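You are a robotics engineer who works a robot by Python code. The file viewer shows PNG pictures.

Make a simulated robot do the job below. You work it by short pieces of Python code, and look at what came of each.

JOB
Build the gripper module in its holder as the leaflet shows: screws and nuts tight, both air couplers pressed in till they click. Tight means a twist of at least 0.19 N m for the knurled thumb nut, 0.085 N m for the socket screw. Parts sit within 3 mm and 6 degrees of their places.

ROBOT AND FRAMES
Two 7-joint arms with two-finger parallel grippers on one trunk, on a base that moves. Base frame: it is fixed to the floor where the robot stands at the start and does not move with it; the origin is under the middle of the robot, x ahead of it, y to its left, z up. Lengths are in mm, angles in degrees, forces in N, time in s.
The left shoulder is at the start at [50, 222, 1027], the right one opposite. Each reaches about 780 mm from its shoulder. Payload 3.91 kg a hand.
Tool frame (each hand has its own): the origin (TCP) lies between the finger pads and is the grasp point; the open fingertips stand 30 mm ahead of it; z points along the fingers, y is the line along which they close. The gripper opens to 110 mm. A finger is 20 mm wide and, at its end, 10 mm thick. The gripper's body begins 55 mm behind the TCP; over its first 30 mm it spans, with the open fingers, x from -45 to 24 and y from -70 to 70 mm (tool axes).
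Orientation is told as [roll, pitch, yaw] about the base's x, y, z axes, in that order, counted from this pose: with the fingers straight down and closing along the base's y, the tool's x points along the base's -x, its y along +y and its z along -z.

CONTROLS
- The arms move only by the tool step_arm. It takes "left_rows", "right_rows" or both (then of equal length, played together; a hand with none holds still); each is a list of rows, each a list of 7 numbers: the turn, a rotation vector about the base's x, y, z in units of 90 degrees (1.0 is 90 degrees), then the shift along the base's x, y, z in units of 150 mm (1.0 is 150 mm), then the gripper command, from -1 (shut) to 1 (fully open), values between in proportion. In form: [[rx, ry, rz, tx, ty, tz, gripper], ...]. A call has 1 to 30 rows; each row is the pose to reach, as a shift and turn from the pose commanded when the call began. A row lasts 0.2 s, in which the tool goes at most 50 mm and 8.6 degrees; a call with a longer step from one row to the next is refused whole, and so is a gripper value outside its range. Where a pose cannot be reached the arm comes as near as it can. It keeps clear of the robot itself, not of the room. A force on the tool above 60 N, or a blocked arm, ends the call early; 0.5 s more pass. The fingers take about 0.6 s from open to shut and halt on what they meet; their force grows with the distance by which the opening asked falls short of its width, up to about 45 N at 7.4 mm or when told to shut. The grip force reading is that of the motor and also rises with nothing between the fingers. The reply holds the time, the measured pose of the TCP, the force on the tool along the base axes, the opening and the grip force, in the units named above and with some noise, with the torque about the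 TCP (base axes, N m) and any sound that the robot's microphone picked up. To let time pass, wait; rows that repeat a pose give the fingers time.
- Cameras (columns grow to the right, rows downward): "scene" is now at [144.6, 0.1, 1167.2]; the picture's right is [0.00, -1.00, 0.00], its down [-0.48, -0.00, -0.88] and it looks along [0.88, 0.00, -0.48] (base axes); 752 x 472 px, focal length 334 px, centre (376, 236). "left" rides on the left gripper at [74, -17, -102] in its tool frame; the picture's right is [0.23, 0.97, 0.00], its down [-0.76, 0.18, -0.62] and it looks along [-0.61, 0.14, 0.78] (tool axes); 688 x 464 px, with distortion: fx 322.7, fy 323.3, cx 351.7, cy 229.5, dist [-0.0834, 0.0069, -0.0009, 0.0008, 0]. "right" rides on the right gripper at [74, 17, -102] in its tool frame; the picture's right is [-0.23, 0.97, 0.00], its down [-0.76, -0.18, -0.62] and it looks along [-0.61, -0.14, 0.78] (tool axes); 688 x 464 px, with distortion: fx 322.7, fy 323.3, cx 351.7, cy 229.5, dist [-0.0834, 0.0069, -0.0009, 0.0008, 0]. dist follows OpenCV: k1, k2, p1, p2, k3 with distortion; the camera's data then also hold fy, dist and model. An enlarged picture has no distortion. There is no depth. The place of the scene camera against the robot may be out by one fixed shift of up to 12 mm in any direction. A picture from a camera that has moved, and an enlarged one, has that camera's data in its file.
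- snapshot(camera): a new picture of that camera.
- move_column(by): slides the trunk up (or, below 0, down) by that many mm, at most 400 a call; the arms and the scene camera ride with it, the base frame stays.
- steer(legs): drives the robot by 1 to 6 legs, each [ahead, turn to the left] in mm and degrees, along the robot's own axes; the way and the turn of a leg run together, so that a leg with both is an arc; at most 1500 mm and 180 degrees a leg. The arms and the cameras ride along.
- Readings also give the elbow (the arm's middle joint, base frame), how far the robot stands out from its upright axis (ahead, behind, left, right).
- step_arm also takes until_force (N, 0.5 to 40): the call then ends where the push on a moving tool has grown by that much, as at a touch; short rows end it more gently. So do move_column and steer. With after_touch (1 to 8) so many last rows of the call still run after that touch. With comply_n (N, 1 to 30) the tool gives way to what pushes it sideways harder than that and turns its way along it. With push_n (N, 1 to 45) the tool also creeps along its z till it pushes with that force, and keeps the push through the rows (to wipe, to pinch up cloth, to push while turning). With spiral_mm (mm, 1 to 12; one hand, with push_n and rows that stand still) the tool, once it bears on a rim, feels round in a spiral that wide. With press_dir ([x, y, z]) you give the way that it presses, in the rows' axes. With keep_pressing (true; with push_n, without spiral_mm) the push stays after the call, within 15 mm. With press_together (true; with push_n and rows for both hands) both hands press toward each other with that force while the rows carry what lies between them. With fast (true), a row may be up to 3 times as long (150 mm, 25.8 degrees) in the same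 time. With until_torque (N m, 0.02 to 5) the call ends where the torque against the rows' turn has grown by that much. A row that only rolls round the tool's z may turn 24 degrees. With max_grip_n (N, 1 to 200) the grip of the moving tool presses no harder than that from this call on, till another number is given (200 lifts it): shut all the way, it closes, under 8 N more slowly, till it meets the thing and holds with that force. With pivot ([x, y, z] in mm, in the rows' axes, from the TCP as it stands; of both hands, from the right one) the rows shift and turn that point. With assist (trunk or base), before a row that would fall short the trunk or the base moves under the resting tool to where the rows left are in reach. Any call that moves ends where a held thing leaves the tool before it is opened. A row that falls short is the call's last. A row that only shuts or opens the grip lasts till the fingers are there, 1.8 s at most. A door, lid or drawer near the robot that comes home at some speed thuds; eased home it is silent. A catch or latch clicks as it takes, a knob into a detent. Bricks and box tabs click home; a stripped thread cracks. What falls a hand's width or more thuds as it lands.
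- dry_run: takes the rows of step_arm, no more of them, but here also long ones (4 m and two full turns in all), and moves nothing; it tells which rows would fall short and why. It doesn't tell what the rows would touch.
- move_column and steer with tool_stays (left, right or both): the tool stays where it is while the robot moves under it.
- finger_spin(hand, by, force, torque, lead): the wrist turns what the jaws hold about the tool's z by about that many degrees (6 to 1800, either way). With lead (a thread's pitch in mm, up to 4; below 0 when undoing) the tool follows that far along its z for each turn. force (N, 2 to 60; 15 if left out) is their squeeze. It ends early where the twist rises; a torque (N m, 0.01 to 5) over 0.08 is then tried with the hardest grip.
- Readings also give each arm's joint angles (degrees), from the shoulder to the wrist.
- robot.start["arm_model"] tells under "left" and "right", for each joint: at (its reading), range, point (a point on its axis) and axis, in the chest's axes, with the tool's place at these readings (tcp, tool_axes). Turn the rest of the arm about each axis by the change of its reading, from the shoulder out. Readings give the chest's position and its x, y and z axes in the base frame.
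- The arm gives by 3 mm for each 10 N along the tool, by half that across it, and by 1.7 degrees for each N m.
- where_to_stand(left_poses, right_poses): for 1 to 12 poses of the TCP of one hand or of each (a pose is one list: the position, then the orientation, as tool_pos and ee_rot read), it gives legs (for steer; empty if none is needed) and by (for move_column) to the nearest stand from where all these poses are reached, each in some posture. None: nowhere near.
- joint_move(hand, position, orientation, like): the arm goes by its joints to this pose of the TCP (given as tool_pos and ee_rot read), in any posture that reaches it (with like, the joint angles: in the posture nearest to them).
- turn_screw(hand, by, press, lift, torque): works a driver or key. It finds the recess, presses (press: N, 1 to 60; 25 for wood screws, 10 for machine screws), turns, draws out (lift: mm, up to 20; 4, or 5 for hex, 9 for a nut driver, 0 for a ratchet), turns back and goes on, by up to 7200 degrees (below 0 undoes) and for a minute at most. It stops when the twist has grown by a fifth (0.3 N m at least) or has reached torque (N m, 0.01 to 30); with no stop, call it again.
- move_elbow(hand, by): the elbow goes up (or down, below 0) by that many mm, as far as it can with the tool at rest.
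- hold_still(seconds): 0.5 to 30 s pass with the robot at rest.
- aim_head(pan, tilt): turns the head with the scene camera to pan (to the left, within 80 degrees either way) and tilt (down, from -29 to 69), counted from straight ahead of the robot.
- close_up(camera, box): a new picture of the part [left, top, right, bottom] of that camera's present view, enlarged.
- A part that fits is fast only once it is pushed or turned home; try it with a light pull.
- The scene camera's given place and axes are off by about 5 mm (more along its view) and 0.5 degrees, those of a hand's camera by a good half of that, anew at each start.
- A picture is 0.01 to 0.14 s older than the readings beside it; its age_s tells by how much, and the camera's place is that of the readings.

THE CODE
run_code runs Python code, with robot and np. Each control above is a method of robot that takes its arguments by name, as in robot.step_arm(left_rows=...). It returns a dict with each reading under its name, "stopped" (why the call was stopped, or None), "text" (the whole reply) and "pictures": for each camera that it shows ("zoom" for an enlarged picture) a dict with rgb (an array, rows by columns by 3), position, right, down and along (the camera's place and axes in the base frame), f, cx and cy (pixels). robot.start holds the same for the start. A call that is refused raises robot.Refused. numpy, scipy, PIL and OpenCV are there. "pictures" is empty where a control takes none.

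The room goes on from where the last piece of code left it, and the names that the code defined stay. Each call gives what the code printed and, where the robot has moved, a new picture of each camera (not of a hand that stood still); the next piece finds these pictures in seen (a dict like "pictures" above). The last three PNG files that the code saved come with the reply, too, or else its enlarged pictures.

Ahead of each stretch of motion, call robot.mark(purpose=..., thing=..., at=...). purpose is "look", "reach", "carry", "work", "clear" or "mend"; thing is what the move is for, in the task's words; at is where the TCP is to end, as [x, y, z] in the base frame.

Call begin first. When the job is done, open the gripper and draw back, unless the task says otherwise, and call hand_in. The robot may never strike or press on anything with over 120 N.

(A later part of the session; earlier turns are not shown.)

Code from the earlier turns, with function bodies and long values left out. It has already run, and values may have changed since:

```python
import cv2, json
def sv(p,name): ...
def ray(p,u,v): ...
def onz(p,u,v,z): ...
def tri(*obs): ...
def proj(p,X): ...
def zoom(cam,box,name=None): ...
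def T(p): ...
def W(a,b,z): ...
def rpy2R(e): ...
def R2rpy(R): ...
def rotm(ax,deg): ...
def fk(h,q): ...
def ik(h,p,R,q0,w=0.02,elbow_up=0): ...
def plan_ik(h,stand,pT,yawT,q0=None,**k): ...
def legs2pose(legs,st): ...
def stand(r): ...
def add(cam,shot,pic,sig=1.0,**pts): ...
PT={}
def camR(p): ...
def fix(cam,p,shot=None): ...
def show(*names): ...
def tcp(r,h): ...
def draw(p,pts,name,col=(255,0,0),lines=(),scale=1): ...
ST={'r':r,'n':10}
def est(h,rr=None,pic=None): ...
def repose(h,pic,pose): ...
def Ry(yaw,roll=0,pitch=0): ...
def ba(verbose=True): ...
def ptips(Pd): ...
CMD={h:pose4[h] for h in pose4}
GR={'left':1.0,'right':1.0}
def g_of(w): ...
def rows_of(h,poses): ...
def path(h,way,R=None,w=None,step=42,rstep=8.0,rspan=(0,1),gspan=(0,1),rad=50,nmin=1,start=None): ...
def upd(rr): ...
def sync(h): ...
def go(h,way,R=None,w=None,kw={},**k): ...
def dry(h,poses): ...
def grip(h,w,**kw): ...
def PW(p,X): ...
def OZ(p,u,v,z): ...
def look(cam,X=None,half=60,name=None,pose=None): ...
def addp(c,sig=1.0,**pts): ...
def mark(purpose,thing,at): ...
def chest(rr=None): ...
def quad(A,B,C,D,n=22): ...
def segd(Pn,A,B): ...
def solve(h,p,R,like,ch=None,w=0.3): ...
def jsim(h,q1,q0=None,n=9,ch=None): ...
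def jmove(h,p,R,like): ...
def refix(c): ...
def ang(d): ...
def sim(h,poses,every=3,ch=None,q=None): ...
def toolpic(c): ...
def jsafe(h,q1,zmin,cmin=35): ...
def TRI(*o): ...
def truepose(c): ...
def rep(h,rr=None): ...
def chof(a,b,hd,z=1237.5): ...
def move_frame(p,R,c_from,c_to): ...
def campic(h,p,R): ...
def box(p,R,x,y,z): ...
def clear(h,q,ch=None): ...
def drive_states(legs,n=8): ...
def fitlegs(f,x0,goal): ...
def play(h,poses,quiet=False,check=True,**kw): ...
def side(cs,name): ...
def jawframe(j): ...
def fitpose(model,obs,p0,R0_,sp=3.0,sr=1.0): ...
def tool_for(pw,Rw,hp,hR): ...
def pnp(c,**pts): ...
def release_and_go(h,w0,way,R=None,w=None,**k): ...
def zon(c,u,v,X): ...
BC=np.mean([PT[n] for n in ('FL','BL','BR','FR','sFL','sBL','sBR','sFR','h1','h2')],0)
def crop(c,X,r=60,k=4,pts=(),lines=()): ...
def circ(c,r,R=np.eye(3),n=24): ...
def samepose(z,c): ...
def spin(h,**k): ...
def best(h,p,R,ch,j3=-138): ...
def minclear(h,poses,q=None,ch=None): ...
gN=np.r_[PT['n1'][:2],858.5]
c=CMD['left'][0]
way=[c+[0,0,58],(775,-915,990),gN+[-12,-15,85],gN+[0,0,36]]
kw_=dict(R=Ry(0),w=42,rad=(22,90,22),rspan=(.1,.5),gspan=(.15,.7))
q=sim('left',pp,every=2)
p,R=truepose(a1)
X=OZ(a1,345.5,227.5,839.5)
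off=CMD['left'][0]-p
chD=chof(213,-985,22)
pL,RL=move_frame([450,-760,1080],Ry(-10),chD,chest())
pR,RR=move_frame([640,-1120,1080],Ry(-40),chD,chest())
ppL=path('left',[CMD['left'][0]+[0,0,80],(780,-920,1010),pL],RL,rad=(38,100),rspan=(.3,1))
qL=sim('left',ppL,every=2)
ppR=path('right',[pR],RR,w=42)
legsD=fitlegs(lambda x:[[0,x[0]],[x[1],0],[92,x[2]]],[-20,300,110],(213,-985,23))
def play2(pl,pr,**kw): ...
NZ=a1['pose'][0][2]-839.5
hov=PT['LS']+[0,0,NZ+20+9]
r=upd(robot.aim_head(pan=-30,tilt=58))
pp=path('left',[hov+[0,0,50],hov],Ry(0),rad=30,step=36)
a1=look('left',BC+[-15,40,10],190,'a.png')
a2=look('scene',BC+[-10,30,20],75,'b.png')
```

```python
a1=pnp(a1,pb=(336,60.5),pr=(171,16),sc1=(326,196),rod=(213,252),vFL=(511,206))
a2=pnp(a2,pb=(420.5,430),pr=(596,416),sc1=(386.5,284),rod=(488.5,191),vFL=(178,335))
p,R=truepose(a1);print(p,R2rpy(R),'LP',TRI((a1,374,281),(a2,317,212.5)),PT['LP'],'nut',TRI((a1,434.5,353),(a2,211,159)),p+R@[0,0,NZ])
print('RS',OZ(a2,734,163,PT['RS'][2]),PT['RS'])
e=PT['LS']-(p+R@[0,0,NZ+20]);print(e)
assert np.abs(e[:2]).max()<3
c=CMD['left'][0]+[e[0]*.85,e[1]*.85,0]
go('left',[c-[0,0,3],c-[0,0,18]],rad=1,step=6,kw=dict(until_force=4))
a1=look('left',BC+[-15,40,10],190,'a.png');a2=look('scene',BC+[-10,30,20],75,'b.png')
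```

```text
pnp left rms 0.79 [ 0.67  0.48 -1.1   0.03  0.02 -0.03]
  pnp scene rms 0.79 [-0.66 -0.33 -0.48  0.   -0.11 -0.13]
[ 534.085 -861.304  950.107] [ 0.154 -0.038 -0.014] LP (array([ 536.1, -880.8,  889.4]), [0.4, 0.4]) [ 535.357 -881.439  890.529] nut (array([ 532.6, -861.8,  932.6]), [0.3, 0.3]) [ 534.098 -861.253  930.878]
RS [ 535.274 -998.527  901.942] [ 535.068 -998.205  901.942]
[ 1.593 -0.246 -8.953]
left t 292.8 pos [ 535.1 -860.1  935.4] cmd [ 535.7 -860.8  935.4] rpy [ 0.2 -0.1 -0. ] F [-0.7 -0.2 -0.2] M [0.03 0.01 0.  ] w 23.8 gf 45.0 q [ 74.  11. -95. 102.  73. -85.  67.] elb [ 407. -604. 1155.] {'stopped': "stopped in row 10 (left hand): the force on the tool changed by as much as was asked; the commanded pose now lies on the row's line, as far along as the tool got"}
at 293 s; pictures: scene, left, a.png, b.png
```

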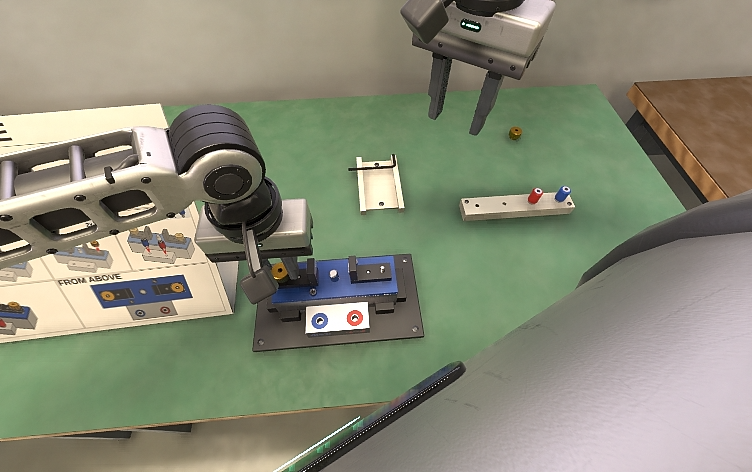

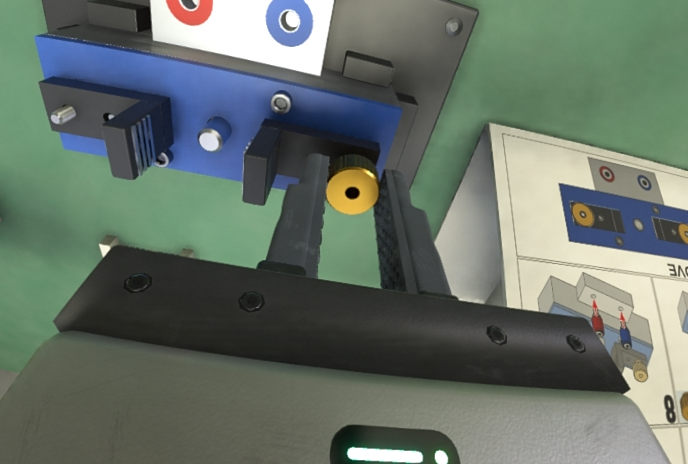

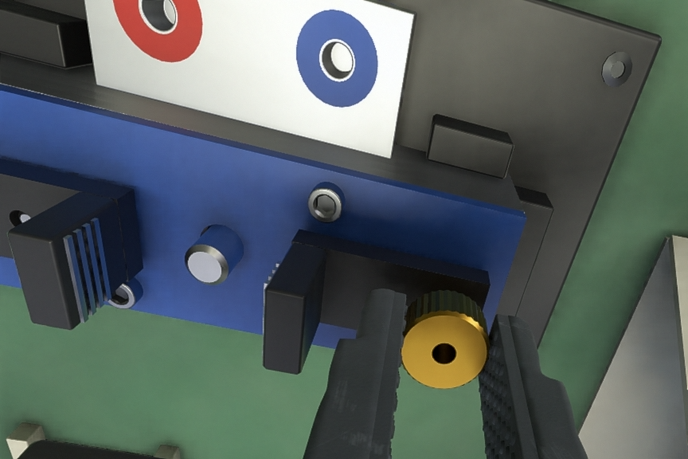

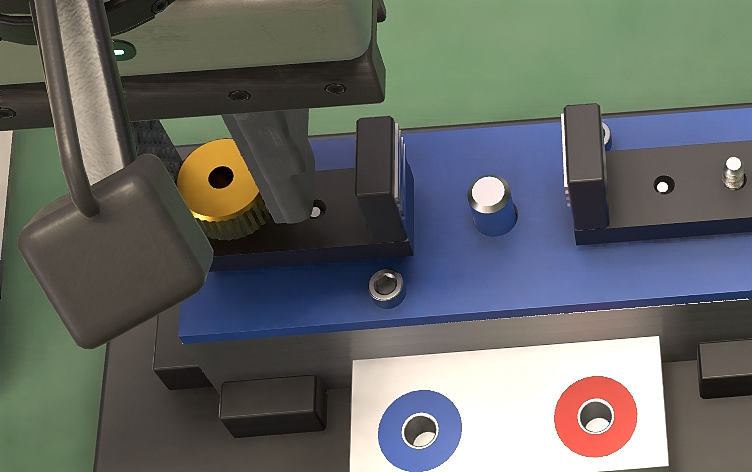

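```python
a1=pnp(a1,pb=(337,59.5),pr=(158,13),sc1=(324,205),rod=(204,267),vFL=(526,214));p,R=truepose(a1);print(p-BC)
d=(BC[1]+67.2)-(p+R@[0,0,NZ+15])[1];print(d);assert -3.5<d<0
mark('work','first thumb nut',CMD['left'][0]+[0,d,-4])
c,R=CMD['left'];c=c+[0,d,0]
play('left',[(c-[0,d/2,0],R,-1),(c,R,-1)])
a2=look('scene',BC+[-10,30,20],75,'c.png')
spin('left',by=1700,force=18,lead=1.0,torque=0.32)
print(clear('left',ST['r']['left_joint angles']))
a1=look('left',BC+[-15,40,10],190,'a.png');a2=look('scene',BC+[-10,30,20],75,'b.png')
```

```text
pnp left rms 0.98 [ 0.42  0.55 -0.6   0.04 -0.05  0.06]
[ 0.421 69.571 62.48 ]
-2.480122071175174
left t 293.7 pos [ 535.5 -863.5  934. ] cmd [ 535.7 -863.3  935.4] rpy [ 0.2 -0.1 -0. ] F [0.2 2.5 0.8] M [ 0.05 -0.01  0.01] w 23.8 gf 44.6 q [ 74.  11. -95. 102.  72. -86.  68.] elb [ 407. -607. 1152.] 
left t 356.3 pos [ 536.1 -865.4  930. ] cmd [ 536.8 -865.7  930.1] rpy [ -0.1   0.7 -98.9] F [ 0.7 -1.5 -0.2] M [0.02 0.07 0.  ] w 38.4 gf 0.1 q [ 59.  10. -81. 101.  60. -99. -37.] elb [ 386. -624. 1089.] {'stopped': 'the twist at the wrist rose to the torque asked for', 'fingers rolled': 1538.0, 'strokes': 11}
head pan, tilt: [-30.0, 58.0]
fingers rolled: 1538.0
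strokes: 11
stopped: the twist at the wrist rose to the torque asked for
(array([ 538.354, -865.626,  930.909]), array([ 387.092, -624.131, 1088.721]), array([177., 100.,  81.,  73.,  63.,  63.]))
at 356 s; pictures: scene, left, c.png, a.png, b.png
```

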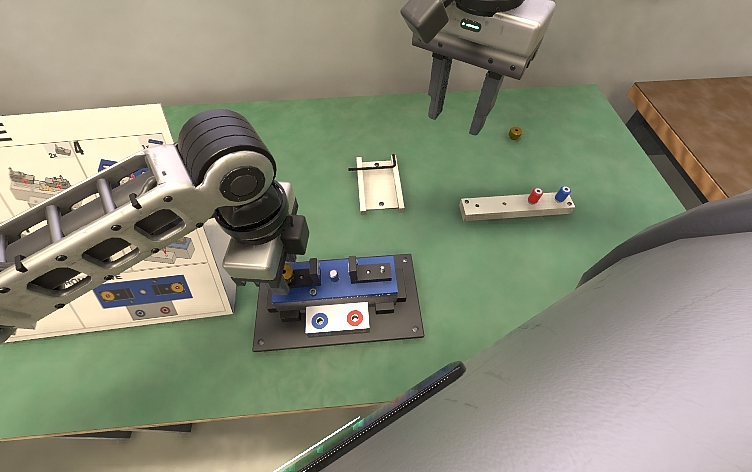

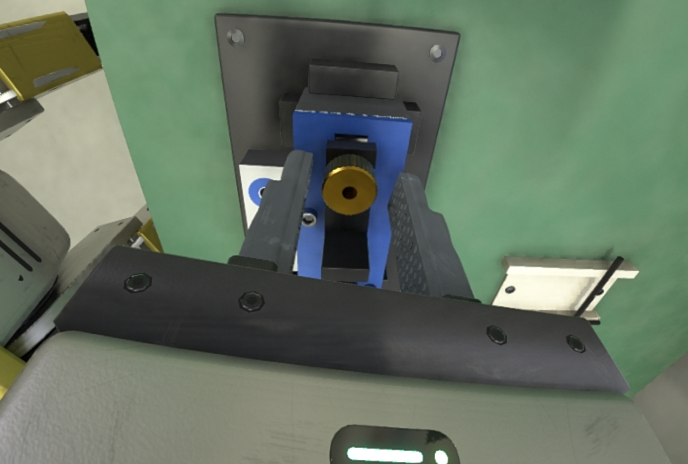

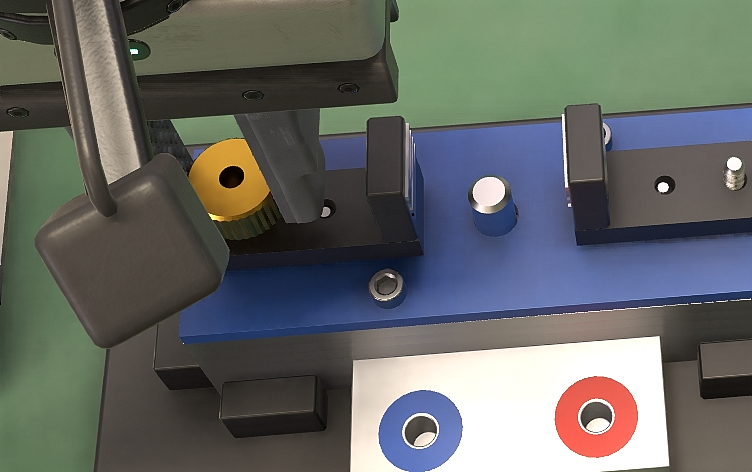

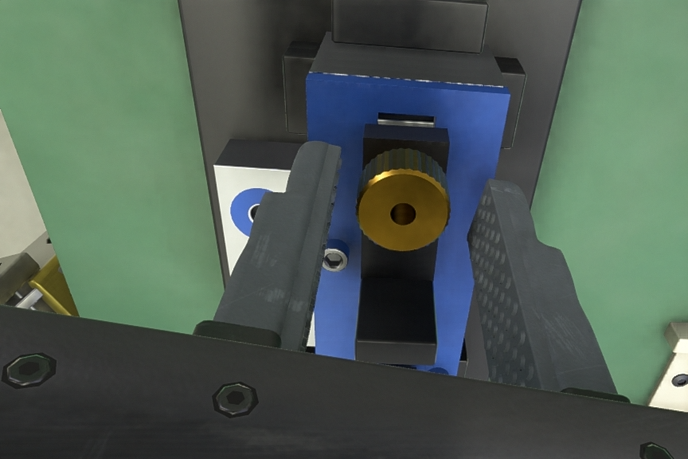

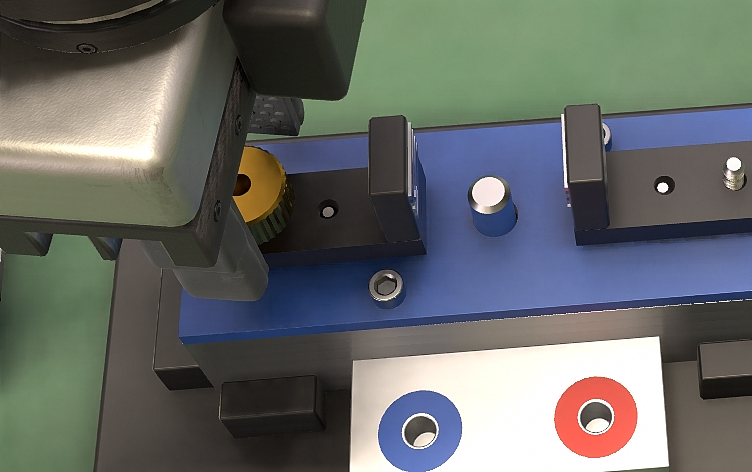

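```python
a2=pnp(a2,pb=(420.5,430),pr=(596,416),sc1=(386.5,284.5),rod=(488.5,191),vFL=(178,335))
a1=pnp(a1,sc1=(334.5,259),vFL=(306,79),vBL=(510,95))
print('LP',OZ(a2,328,212,PT['LP'][2])-BC,'RP',OZ(a2,662.5,187,PT['RP'][2])-BC,'nut',TRI((a1,403,214),(a2,239,184))[0]-BC,OZ(a1,403,214,912.5)-BC)
print('upright',OZ(a2,389,156,921.5)-BC,OZ(a2,585,141,921.5)-BC)
print('end',OZ(a1,364,138,892.5)-BC,OZ(a1,449,143,892.5)-BC,truepose(a1)[0]-BC)
zL=look('scene',(545,-665,880),62,'a.png')
```

```text
pnp scene rms 0.91 [-0.66 -0.4  -0.52 -0.   -0.11 -0.13]
  pnp left rms 1.23 [-0.92 -0.11 -0.41  0.01  0.01 -0.1 ]
LP [-0.105 45.925 16.831] RP [  0.282 -48.317  16.084] nut [-0.569 65.679 38.802] [-0.689 65.834 38.802]
upright [-0.    24.131 47.802] [  0.207 -28.018  47.802]
end [-12.183  77.062  18.802] [11.161 77.346 18.802] [ 0.677 64.691 56.616]
at 356 s; pictures: a.png
```

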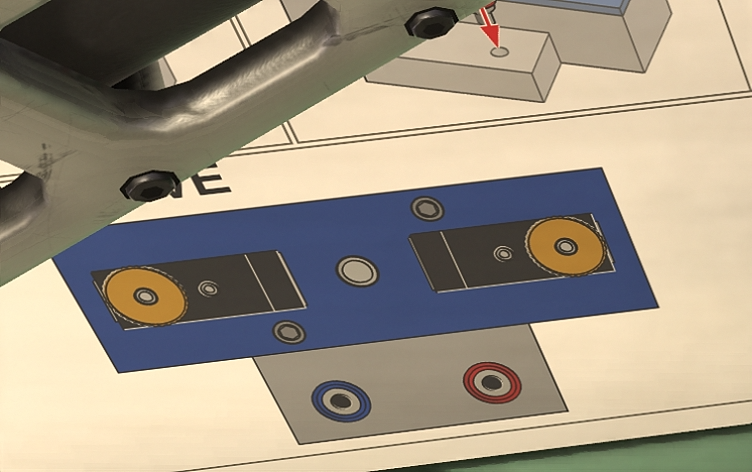

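```python
src=np.float32([(602,168),(659,307),(118,373),(289,332),(427,208),(357,271)]);dst=np.float32([(29,-88),(-29,-88),(-29,88),(-21,30),(21,-30),(0,0)])
Hm,_=cv2.findHomography(src,dst);print(cv2.perspectiveTransform(np.float32([[(145,296),(208,289),(504,254),(566,246),(292,279),(424,263),(259,283),(454,259),(107,301),(603,242)]]),Hm)[0].round(1).tolist())
print(np.abs(cv2.perspectiveTransform(src[None],Hm)[0]-dst).max())
pk,Rk=np.array([425,-690,1110.]),Ry(-76,0,-30)
print([PW(campic('left',pk,Rk),X).round() for X in (PT['LS'],PT['RS'],PT['pb'],PT['pr']+[0,0,50])])
c=CMD['left'][0]
ppL=path('left',[c+[0,0,55],(470,-800,1040),pk],Rk,w=100,rspan=(.3,1),gspan=(.3,1),rad=(20,50));sim('left',ppL,every=2);dry('left',ppL)
gN=np.r_[PT['n2'][:2],859]
ppR=path('right',[gN+[-5,5,95],gN+[0,0,36]],Ry(-60),w=42,rad=30);q=sim('right',ppR,every=3);dry('right',ppR+path('right',[gN],start=ppR[-1][:2]));sim('right',path('right',[gN],start=ppR[-1][:2]),q=q)
```

```text
[[0.0, 66.5999984741211], [-0.10000000149011612, 47.0], [-0.10000000149011612, -46.79999923706055], [0.20000000298023224, -66.9000015258789], [-0.10000000149011612, 20.700000762939453], [0.10000000149011612, -21.200000762939453], [-0.10000000149011612, 31.100000381469727], [0.30000001192092896, -30.899999618530273], [-0.20000000298023224, 78.4000015258789], [0.10000000149011612, -78.9000015258789]]
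0.2074585
[array([392., 135.]), array([345., 182.]), array([343., 109.]), array([324., 158.])]
0 [ 537. -866.  946.] [  60.   10.  -80.  103.   61. -101.  -36.] 0.1 elb [ 390. -623. 1094.] [177. 105.  86.  76.  71.  66.]
2 [ 515. -845. 1003.] [  64.   14.  -74.  112.   69. -108.  -33.] 0.3 elb [ 387. -601. 1114.] [187. 135. 106.  79. 113.  72.]
4 [ 469. -791. 1045.] [  59.   32.  -60.  127.   80. -105.  -28.] 0.4 elb [ 319. -535. 1114.] [246. 183. 145. 101. 175. 103.]
6 [ 440. -726. 1087.] [ 53.  51. -43. 131.  96. -97. -33.] 0.6 elb [ 227. -488. 1132.] [334. 229. 188. 145. 222. 143.]
8 [ 425. -690. 1110.] [ 48.  62. -33. 129. 107. -93. -38.] 0.3 elb [ 172. -475. 1151.] [392. 253. 211. 168. 247. 165.]
every row is in reach
0 [  656. -1104.  1078.] [ 86.  74. -80. 124. -87.  96. -67.] 0.1 elb [  564. -1375.  1236.] [464. 330. 303. 272. 269. 304.]
3 [  729. -1179.  1033.] [ 81.  80. -83. 108. -92.  89. -82.] 0.3 elb [  540. -1397.  1230.] [464. 389. 377. 359. 323. 386.]
6 [  810. -1262.   984.] [ 77.  76. -86.  81. -92.  81. -98.] 0.5 elb [  553. -1385.  1220.] [464. 476. 476. 471. 413. 489.]
9 [  862. -1316.   911.] [  69.   64.  -86.   50.  -87.   72. -111.] 0.5 elb [  588. -1342.  1187.] [464. 520. 544. 547. 485. 540.]
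10 [  864. -1317.   895.] [  67.   63.  -86.   47.  -86.   71. -112.] 0.3 elb [  591. -1335.  1180.] [463. 516. 546. 546. 490. 540.]
every row is in reach
0 [  864. -1317.   885.] [  66.   61.  -86.   45.  -85.   69. -113.] 0.2 elb [  593. -1330.  1175.] [462. 513. 546. 543. 491. 539.]
2 [  864. -1317.   859.] [  63.   58.  -86.   39.  -84.   67. -116.] 0.3 elb [  597. -1318.  1160.] [458. 504. 543. 537. 485. 537.]
at 356 s; pictures: scene
```

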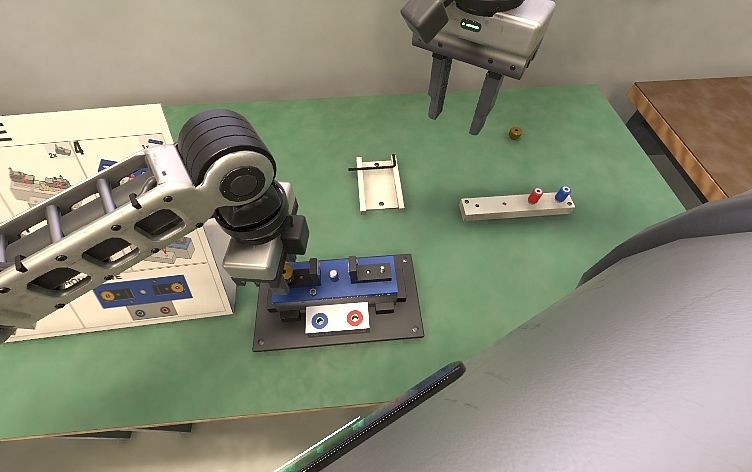

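```python
mark('reach','second thumb nut',gN)
play2(ppL,ppR)
a1=look('right',PT['n2'],75,'a.png');a2=look('scene',BC+[-10,0,15],85,'b.png');a3=look('left',BC+[-15,10,15],90,'c.png')
```

```text
left t 359.0 pos [ 421.5 -691.2 1109.6] cmd [ 425. -690. 1110.] rpy [  0.2 -30.1 -75.8] F [-0.   0.1  0.2] M [ 0.01  0.   -0.02] w 100.6 gf 0.0 q [ 63.  69. -52. 130. 111. -83. -41.] elb [ 155. -463. 1193.] 
right t 359.0 pos [  863.1 -1318.3   894.3] cmd [  863.8 -1317.5   895. ] rpy [ -0.2   0.2 -60.2] F [-0.2  0.9  0.6] M [0.02 0.01 0.02] w 42.3 gf 0.0 q [  66.   62.  -83.   45.  -87.   72. -113.] elb [  589. -1336.  1175.]
at 359 s; pictures: scene, right, left, a.png, b.png, c.png
```

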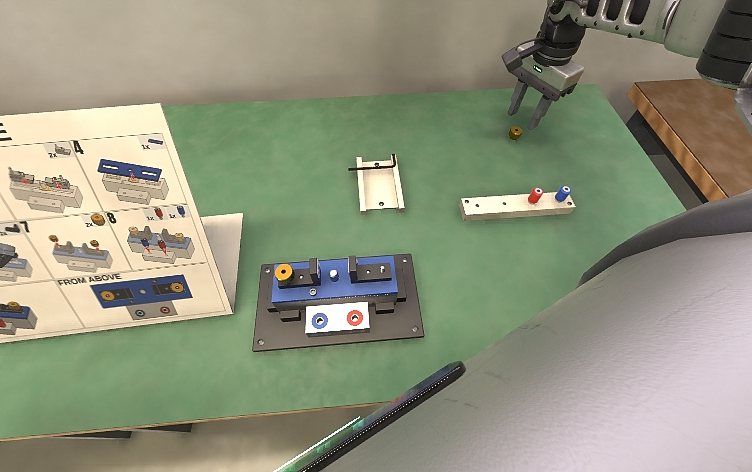

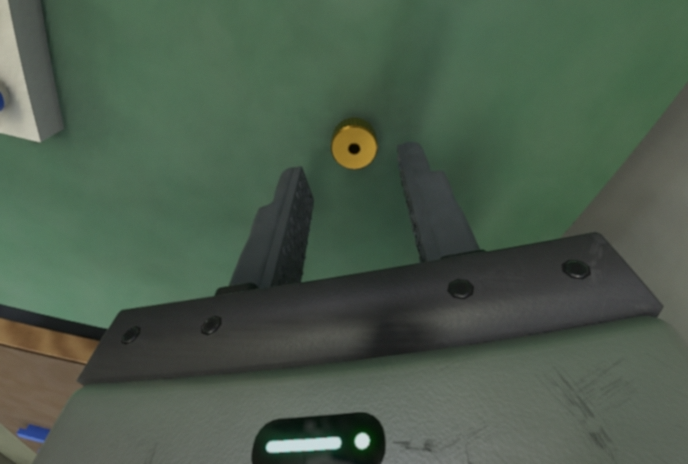

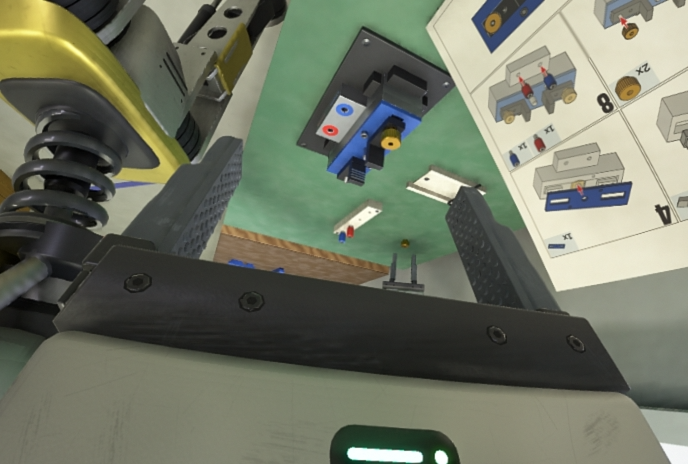

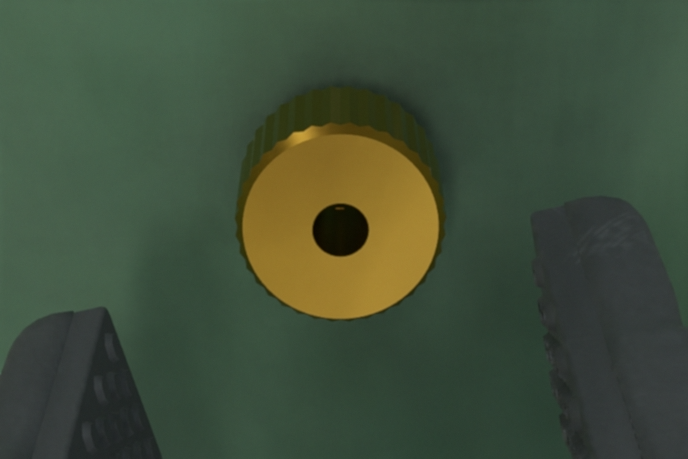

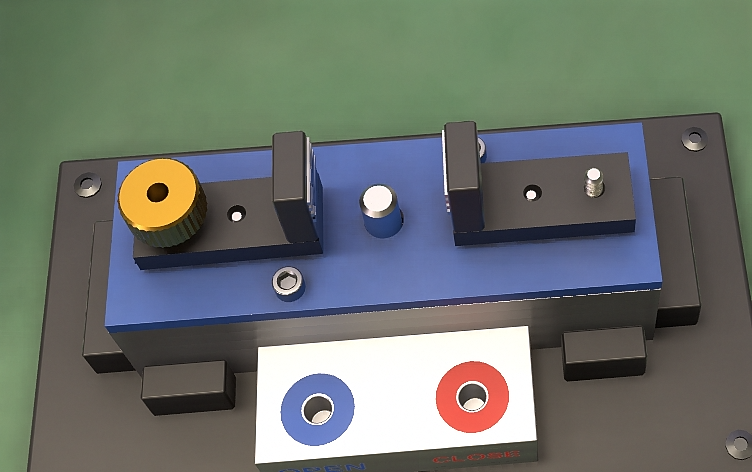

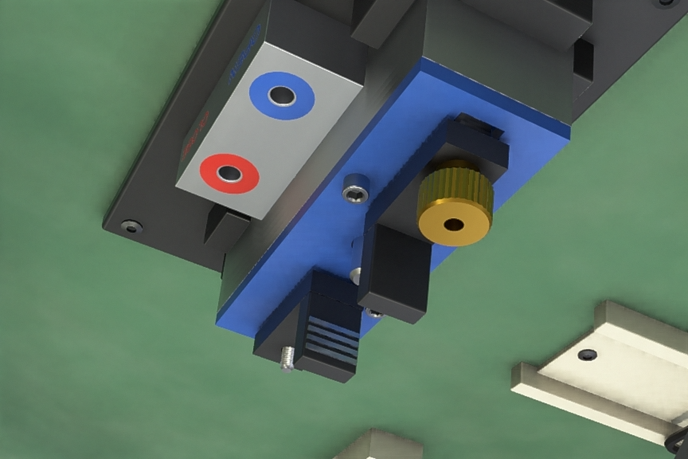

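```python
p,R=a1['pose'];X=OZ(a1,340.5,230,839.8);off=CMD['right'][0]-p;print(X,p,off)
go('right',[X+[0,0,19]+off*.6],w=35,step=24)
grip('right',0)
b1=look('right',PT['n2'],75);NZ=b1['pose'][0][2]-839.8;print(NZ,PW(toolpic(b1),[0,0,NZ]))
hov=PT['RS']+[0,0,NZ+20+9]
mark('carry','second thumb nut',hov-[0,0,15])
c=CMD['right'][0]
pp=path('right',[c+[0,0,85],hov+[0,0,45],hov],Ry(-25),rad=(40,22),step=38,rspan=(.15,.85));sim('right',pp,every=3)
play('right',pp)
a1=look('right',BC+[-15,-40,10],190,'a.png');a2=look('scene',BC+[-10,-30,20],75,'b.png');a3=look('left',BC+[-15,-15,20],66,'c.png')
```

```text
[  863.304 -1317.476   839.8  ] [  863.158 -1318.902   895.017] [ 0.623  1.406 -0.017]
right t 360.1 pos [  863.3 -1316.8   859.3] cmd [  863.7 -1316.6   858.8] rpy [ -0.2   0.2 -60.1] F [ 0.4 -0.5 -0.2] M [0.03 0.02 0.  ] w 34.8 gf 0.1 q [  62.   58.  -83.   38.  -86.   68. -116.] elb [  594. -1314.  1160.] 
right t 360.7 pos [  863.4 -1316.9   859.2] cmd [  863.7 -1316.6   858.8] rpy [ -0.1   0.2 -60.2] F [ 0.7 -0.  -0.1] M [ 0.01  0.   -0.01] w 24.1 gf 45.0 q [  62.   58.  -83.   38.  -86.   68. -116.] elb [  594. -1314.  1160.] 
19.21978529172179 [340.016 225.714]
0 [  864. -1317.   873.] [  63.   59.  -83.   41.  -87.   69. -115.] 0.3 elb [  594. -1323.  1164.] [460. 507. 546. 540. 489. 537.]
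3 [  834. -1288.   948.] [  70.   72.  -83.   68.  -91.   77. -102.] 0.8 elb [  565. -1369.  1203.] [464. 504. 508. 512. 445. 512.]
6 [  753. -1209.   961.] [ 70.  79. -83.  99. -96.  78. -88.] 0.4 elb [  540. -1394.  1214.] [464. 408. 410. 401. 351. 426.]
9 [  672. -1131.   974.] [  70.   77.  -84.  120. -100.   81.  -74.] 0.3 elb [  548. -1387.  1212.] [464. 323. 321. 297. 277. 332.]
12 [  591. -1052.   986.] [  72.   65.  -84.  133. -103.   87.  -59.] 0.3 elb [  589. -1341.  1194.] [464. 255. 247. 209. 233. 249.]
15 [ 535. -998.  964.] [  69.   49.  -88.  135. -110.   90.  -44.] 0.2 elb [  619. -1274.  1163.] [440. 219. 205. 163. 213. 198.]
16 [ 535. -998.  950.] [  67.   49.  -90.  134. -113.   88.  -45.] 0.1 elb [  618. -1274.  1157.] [440. 215. 202. 161. 209. 196.]
right t 364.5 pos [ 535.2 -997.   947.6] cmd [ 535.1 -998.2  950.2] rpy [  0.    0.1 -25.1] F [0.2 0.4 0. ] M [-0.01  0.    0.01] w 24.1 gf 44.9 q [  70.   49.  -93.  134. -112.   86.  -44.] elb [  623. -1274.  1168.]
at 364 s; pictures: scene, right, a.png, b.png, c.png
```

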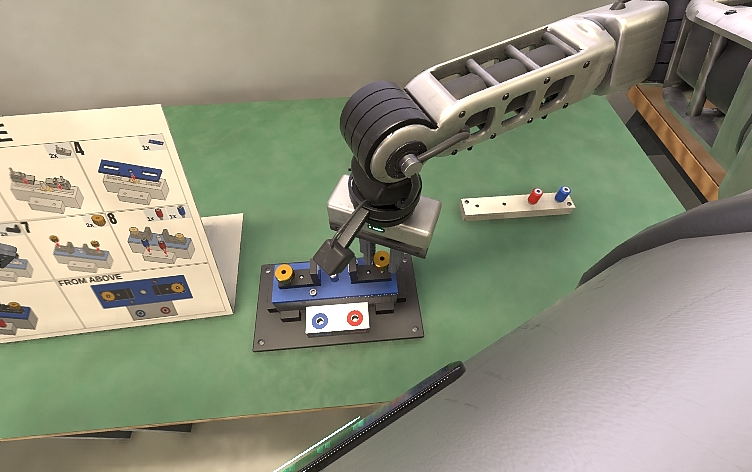

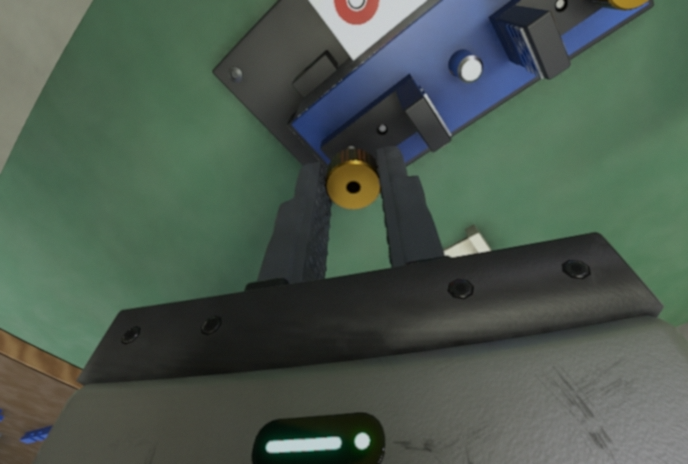

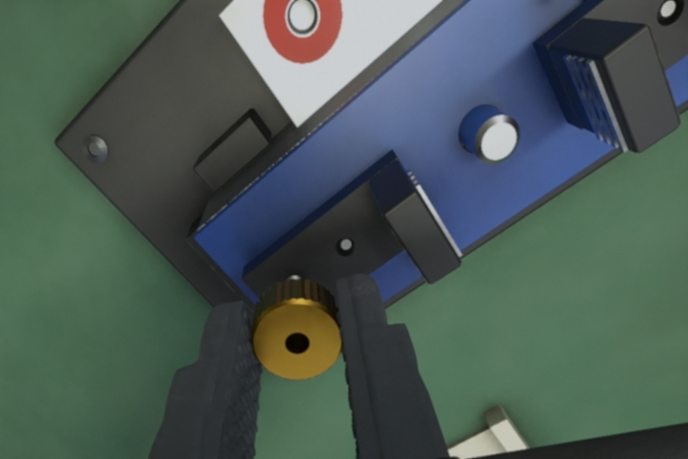

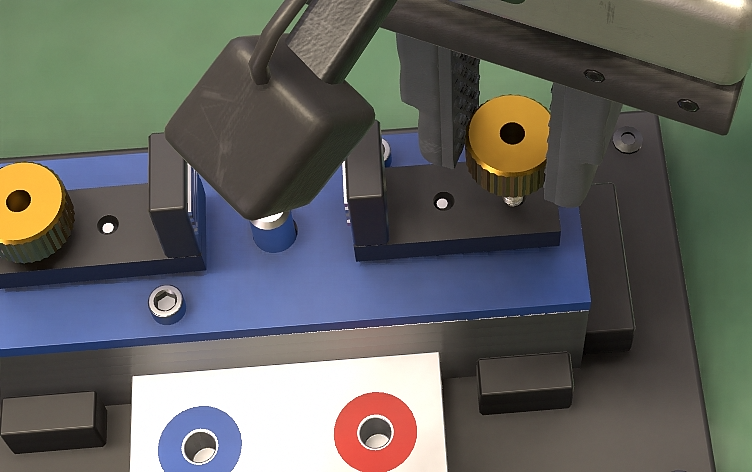

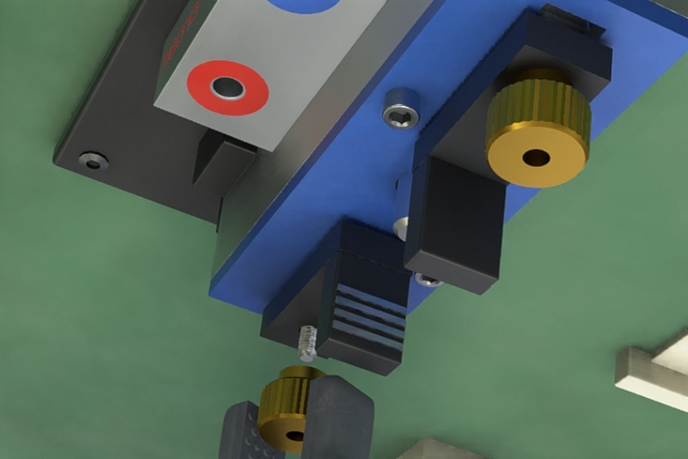

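```python
a1=pnp(a1,pr=(302,15),rod=(498,141.5),vFR=(193,237),RP=(346,244))
a2=pnp(a2,pb=(200,446),pr=(375.5,432),sc1=(166,300),vFR=(591,302),RP=(441.5,203))
a3=pnp(a3,pr=(228,88),sc1=(400,117),vFR=(208,295),RS=(307,358))
p,R=truepose(a1);hs=OZ(toolpic(a1),297,343,NZ);print(p,hs,p+R@hs,TRI((a1,297,343),(a2,512,133),(a3,296.5,435.5)))
print('nut1',TRI((a2,19,201),(a3,536.5,157.5))[0]-BC)
e=PT['RS']-(p+R@(hs+[0,0,20]));print(e)
assert np.abs(e[:2]).max()<3
c=CMD['right'][0]+[e[0]*.85,e[1]*.85,0]
go('right',[c-[0,0,3],c-[0,0,19]],rad=1,step=6,kw=dict(until_force=4))
a1=look('right',BC+[-15,-40,10],190,'a.png');a2=look('scene',BC+[-10,-30,20],75,'b.png');a3=look('left',BC+[-15,-15,20],66,'c.png')
```

```text
pnp right rms 0.84 [ 0.14 -0.39 -0.45  0.01 -0.01  0.01]
  pnp scene rms 0.76 [-0.98  0.06  0.59 -0.01 -0.03  0.17]
  pnp left rms 1.16 [ 0.83 -0.3  -0.56  0.08 -0.03  0.04]
[ 534.409 -997.426  948.225] [-0.532 -0.058 19.22 ] [ 534.822 -997.693  929.004] (array([ 534.5, -997.5,  929.7]), [0.1, 0.1, 0.1])
nut1 [ 0.031 65.479 38.102]
[ 0.292 -0.523 -7.062]
right t 366.9 pos [ 534.9 -997.8  936.1] cmd [ 534.5 -998.8  935.7] rpy [  0.    0.  -25.1] F [ 0.1 -0.4  0.9] M [-0.01 -0.   -0.02] w 24.1 gf 45.5 q [  68.   49.  -94.  133. -115.   85.  -44.] elb [  616. -1272.  1160.] {'stopped': "stopped in row 10 (right hand): the force on the tool changed by as much as was asked; the commanded pose now lies on the row's line, as far along as the tool got"}
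at 367 s; pictures: scene, right, a.png, b.png, c.png
```

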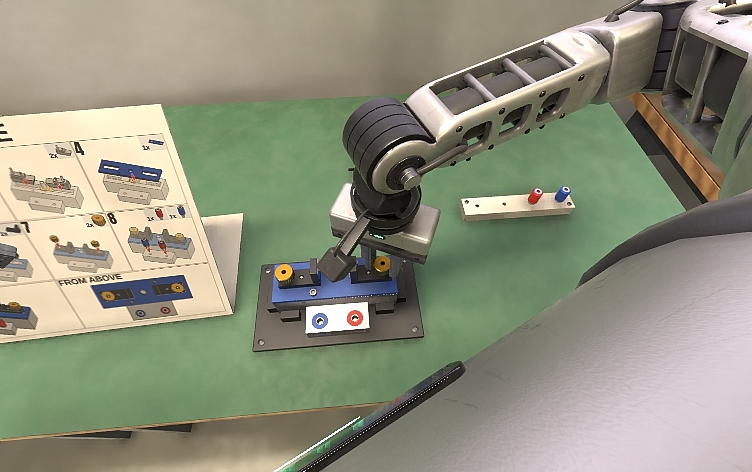

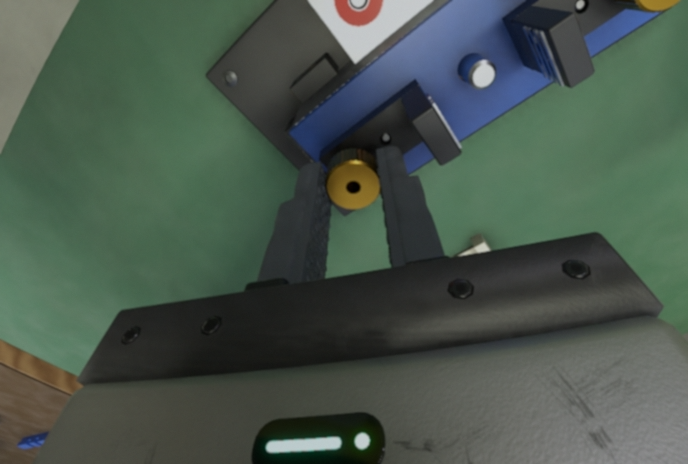

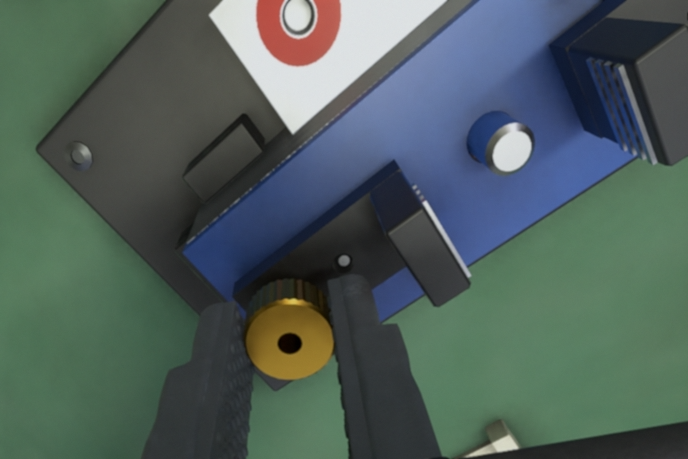

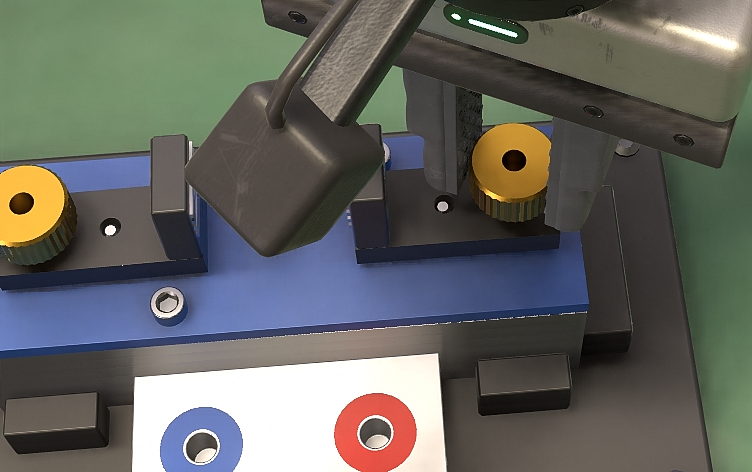

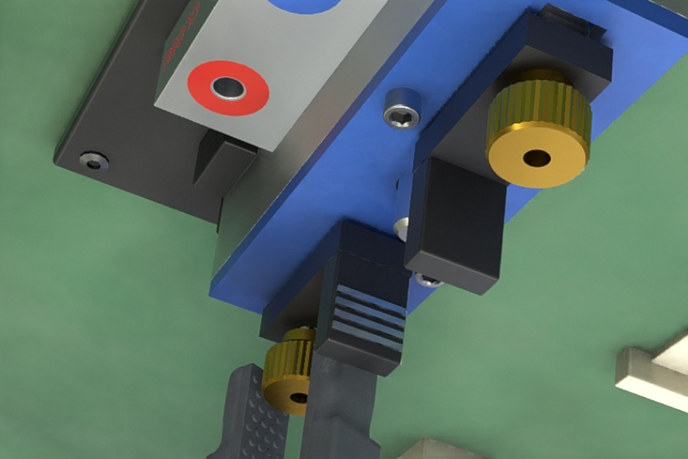

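```python
a2=pnp(a2,pb=(202,447),pr=(375.5,432.5),sc1=(168.5,302),vFR=(589,303))
rp=OZ(a2,443,206,PT['RP'][2])-BC;print(rp);d=float(np.clip(-47.1-rp[1],0,2.5))
mark('work','second thumb nut',CMD['right'][0]+[0,d,-4])
c,R=CMD['right'];c=c+[0,d,0]
play('right',[(c,R,-1)])
spin('right',by=1750,force=18,lead=1.0,torque=0.32)
a1=look('right',BC+[-15,-40,10],190,'a.png');a2=look('scene',BC+[-10,-30,20],75,'b.png');a3=look('left',BC+[-15,-15,20],66,'c.png')
```

```text
pnp scene rms 0.94 [-1.01  0.06  0.2  -0.   -0.02  0.26]
[ -0.318 -48.829  16.084]
right t 367.4 pos [ 535.1 -997.8  935.2] cmd [ 534.5 -997.   935.7] rpy [ -0.1   0.1 -25.1] F [ 0.5 -1.2 -0.2] M [0.02 0.04 0.  ] w 24.1 gf 45.0 q [  68.   49.  -94.  133. -115.   85.  -44.] elb [  619. -1271.  1156.] 
right t 434.6 pos [ 533.7 -995.7  932.7] cmd [ 533.8 -996.   932.7] rpy [  0.2  -0.1 -34.1] F [-0.1  1.1  0.1] M [ 0.01  0.   -0.02] w 38.7 gf 0.1 q [  54.   48.  -80.  133. -119.   93.  -39.] elb [  600. -1278.  1117.] {'stopped': 'the twist at the wrist rose to the torque asked for', 'fingers rolled': 1508.0, 'strokes': 12}
head pan, tilt: [-30.0, 58.0]
fingers rolled: 1508.0
strokes: 12
stopped: the twist at the wrist rose to the torque asked for
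at 435 s; pictures: scene, right, a.png, b.png, c.png
```

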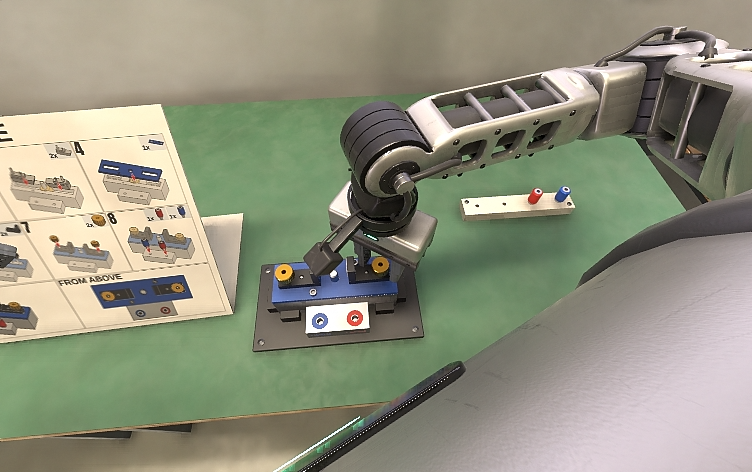

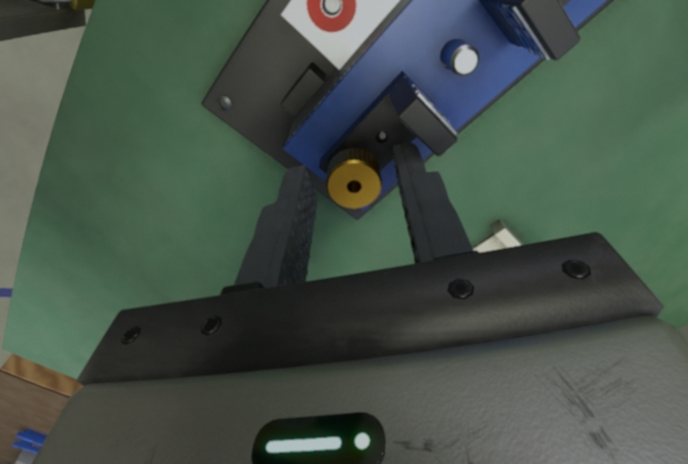

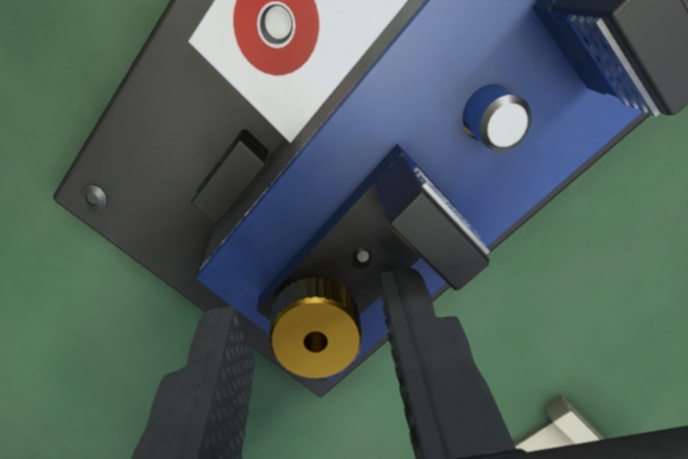

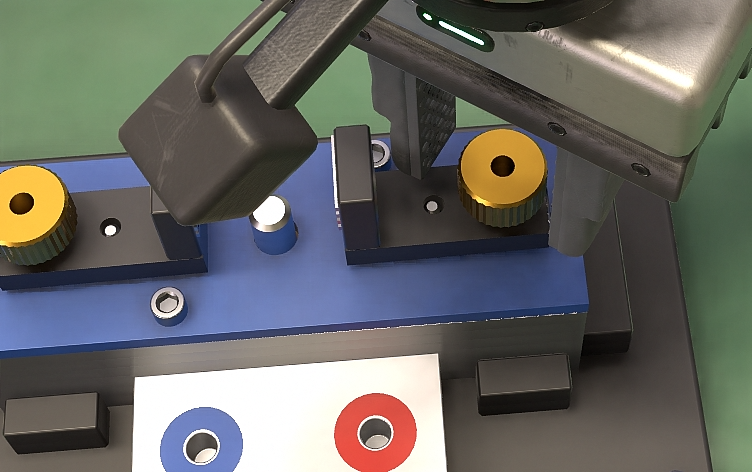

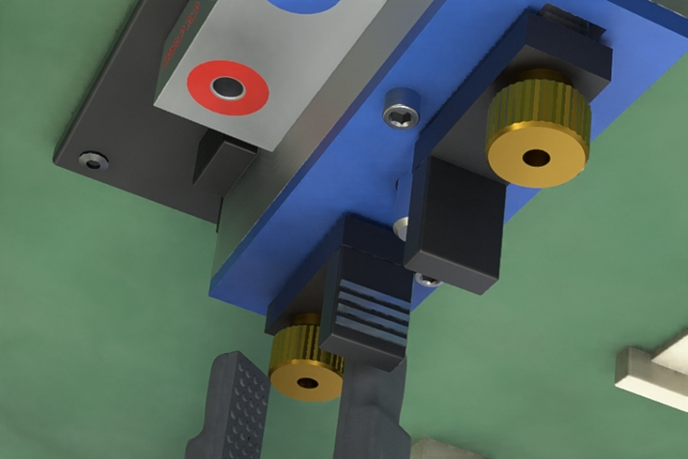

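```python
a1=pnp(a1,pr=(276,24),rod=(506,124.5),vFR=(196,279))
a2=pnp(a2,pb=(202,447),pr=(375.5,432.5),sc1=(168.5,302),vFR=(589,303))
a3=pnp(a3,pr=(228,88),sc1=(400,117),vFR=(208,295))
n2=TRI((a1,315.5,341.5),(a2,503.5,166),(a3,307.5,383));print(n2[0]-BC,n2[1],'RP',OZ(a2,432.5,206.5,PT['RP'][2])-BC,'upright',OZ(a2,353,164,921.5)-BC)
assert abs(n2[0][2]-BC[2]-38.4)<1 and abs(n2[0][1]-BC[1]+66.9)<2
gC=np.r_[PT['cb'][:2],881];show('cb','cr')
mark('reach','blue air coupler',gC)
c=CMD['right'][0]
pp=path('right',[c+[0,0,50],gC+[0,0,80],gC+[0,0,32]],Ry(-50),w=32,rad=(20,22),step=38,rspan=(.2,.8),gspan=(.3,.8));sim('right',pp,every=4)
play('right',pp)
a1=look('right',PT['cb']-[0,0,8],80,'a.png');a2=look('scene',BC+[-10,0,15],85,'b.png');a3=look('left',BC+[-15,10,15],90,'c.png')
```

```text
pnp right rms 1.59 [ 0.71 -0.32  0.3   0.01 -0.02  0.1 ]
  pnp scene rms 0.94 [-1.01  0.07  0.26 -0.   -0.02  0.26]
  pnp left rms 1.31 [ 0.89 -0.4  -0.63  0.09 -0.04  0.06]
[ -0.069 -65.821  38.202] [0.2, 0.3, 0.2] RP [ -0.202 -45.823  16.084] upright [ -0.997 -25.003  47.802]
cb [  674.8 -1335.5   870.9]
cr [  674.9 -1285.4   870.6]
0 [ 534. -996.  946.] [  56.   48.  -79.  134. -117.   95.  -38.] 0.1 elb [  603. -1276.  1122.] [440. 214. 200. 160. 195. 194.]
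4 [  575. -1096.   976.] [  57.   74.  -73.  139. -107.   87.  -54.] 0.5 elb [  550. -1382.  1189.] [466. 297. 290. 256. 263. 292.]
8 [  633. -1234.   967.] [ 54.  99. -76. 126. -99.  70. -79.] 0.4 elb [  460. -1442.  1259.] [466. 423. 423. 400. 374. 432.]
12 [  675. -1335.   927.] [ 52. 101. -83. 106. -92.  59. -99.] 0.2 elb [  452. -1444.  1264.] [466. 521. 526. 510. 469. 537.]
13 [  675. -1335.   913.] [ 51. 100. -84. 105. -92.  57. -99.] 0.1 elb [  457. -1443.  1260.] [466. 521. 526. 511. 469. 538.]
right t 437.8 pos [  673.  -1335.    911.7] cmd [  674.8 -1335.5   913. ] rpy [ -0.1   0.1 -50. ] F [ 0.5 -0.6  1. ] M [-0.01  0.    0.04] w 32.6 gf 0.1 q [ 49.  99. -83. 104. -92.  57. -99.] elb [  460. -1440.  1262.]
at 438 s; pictures: scene, right, a.png, b.png, c.png
```

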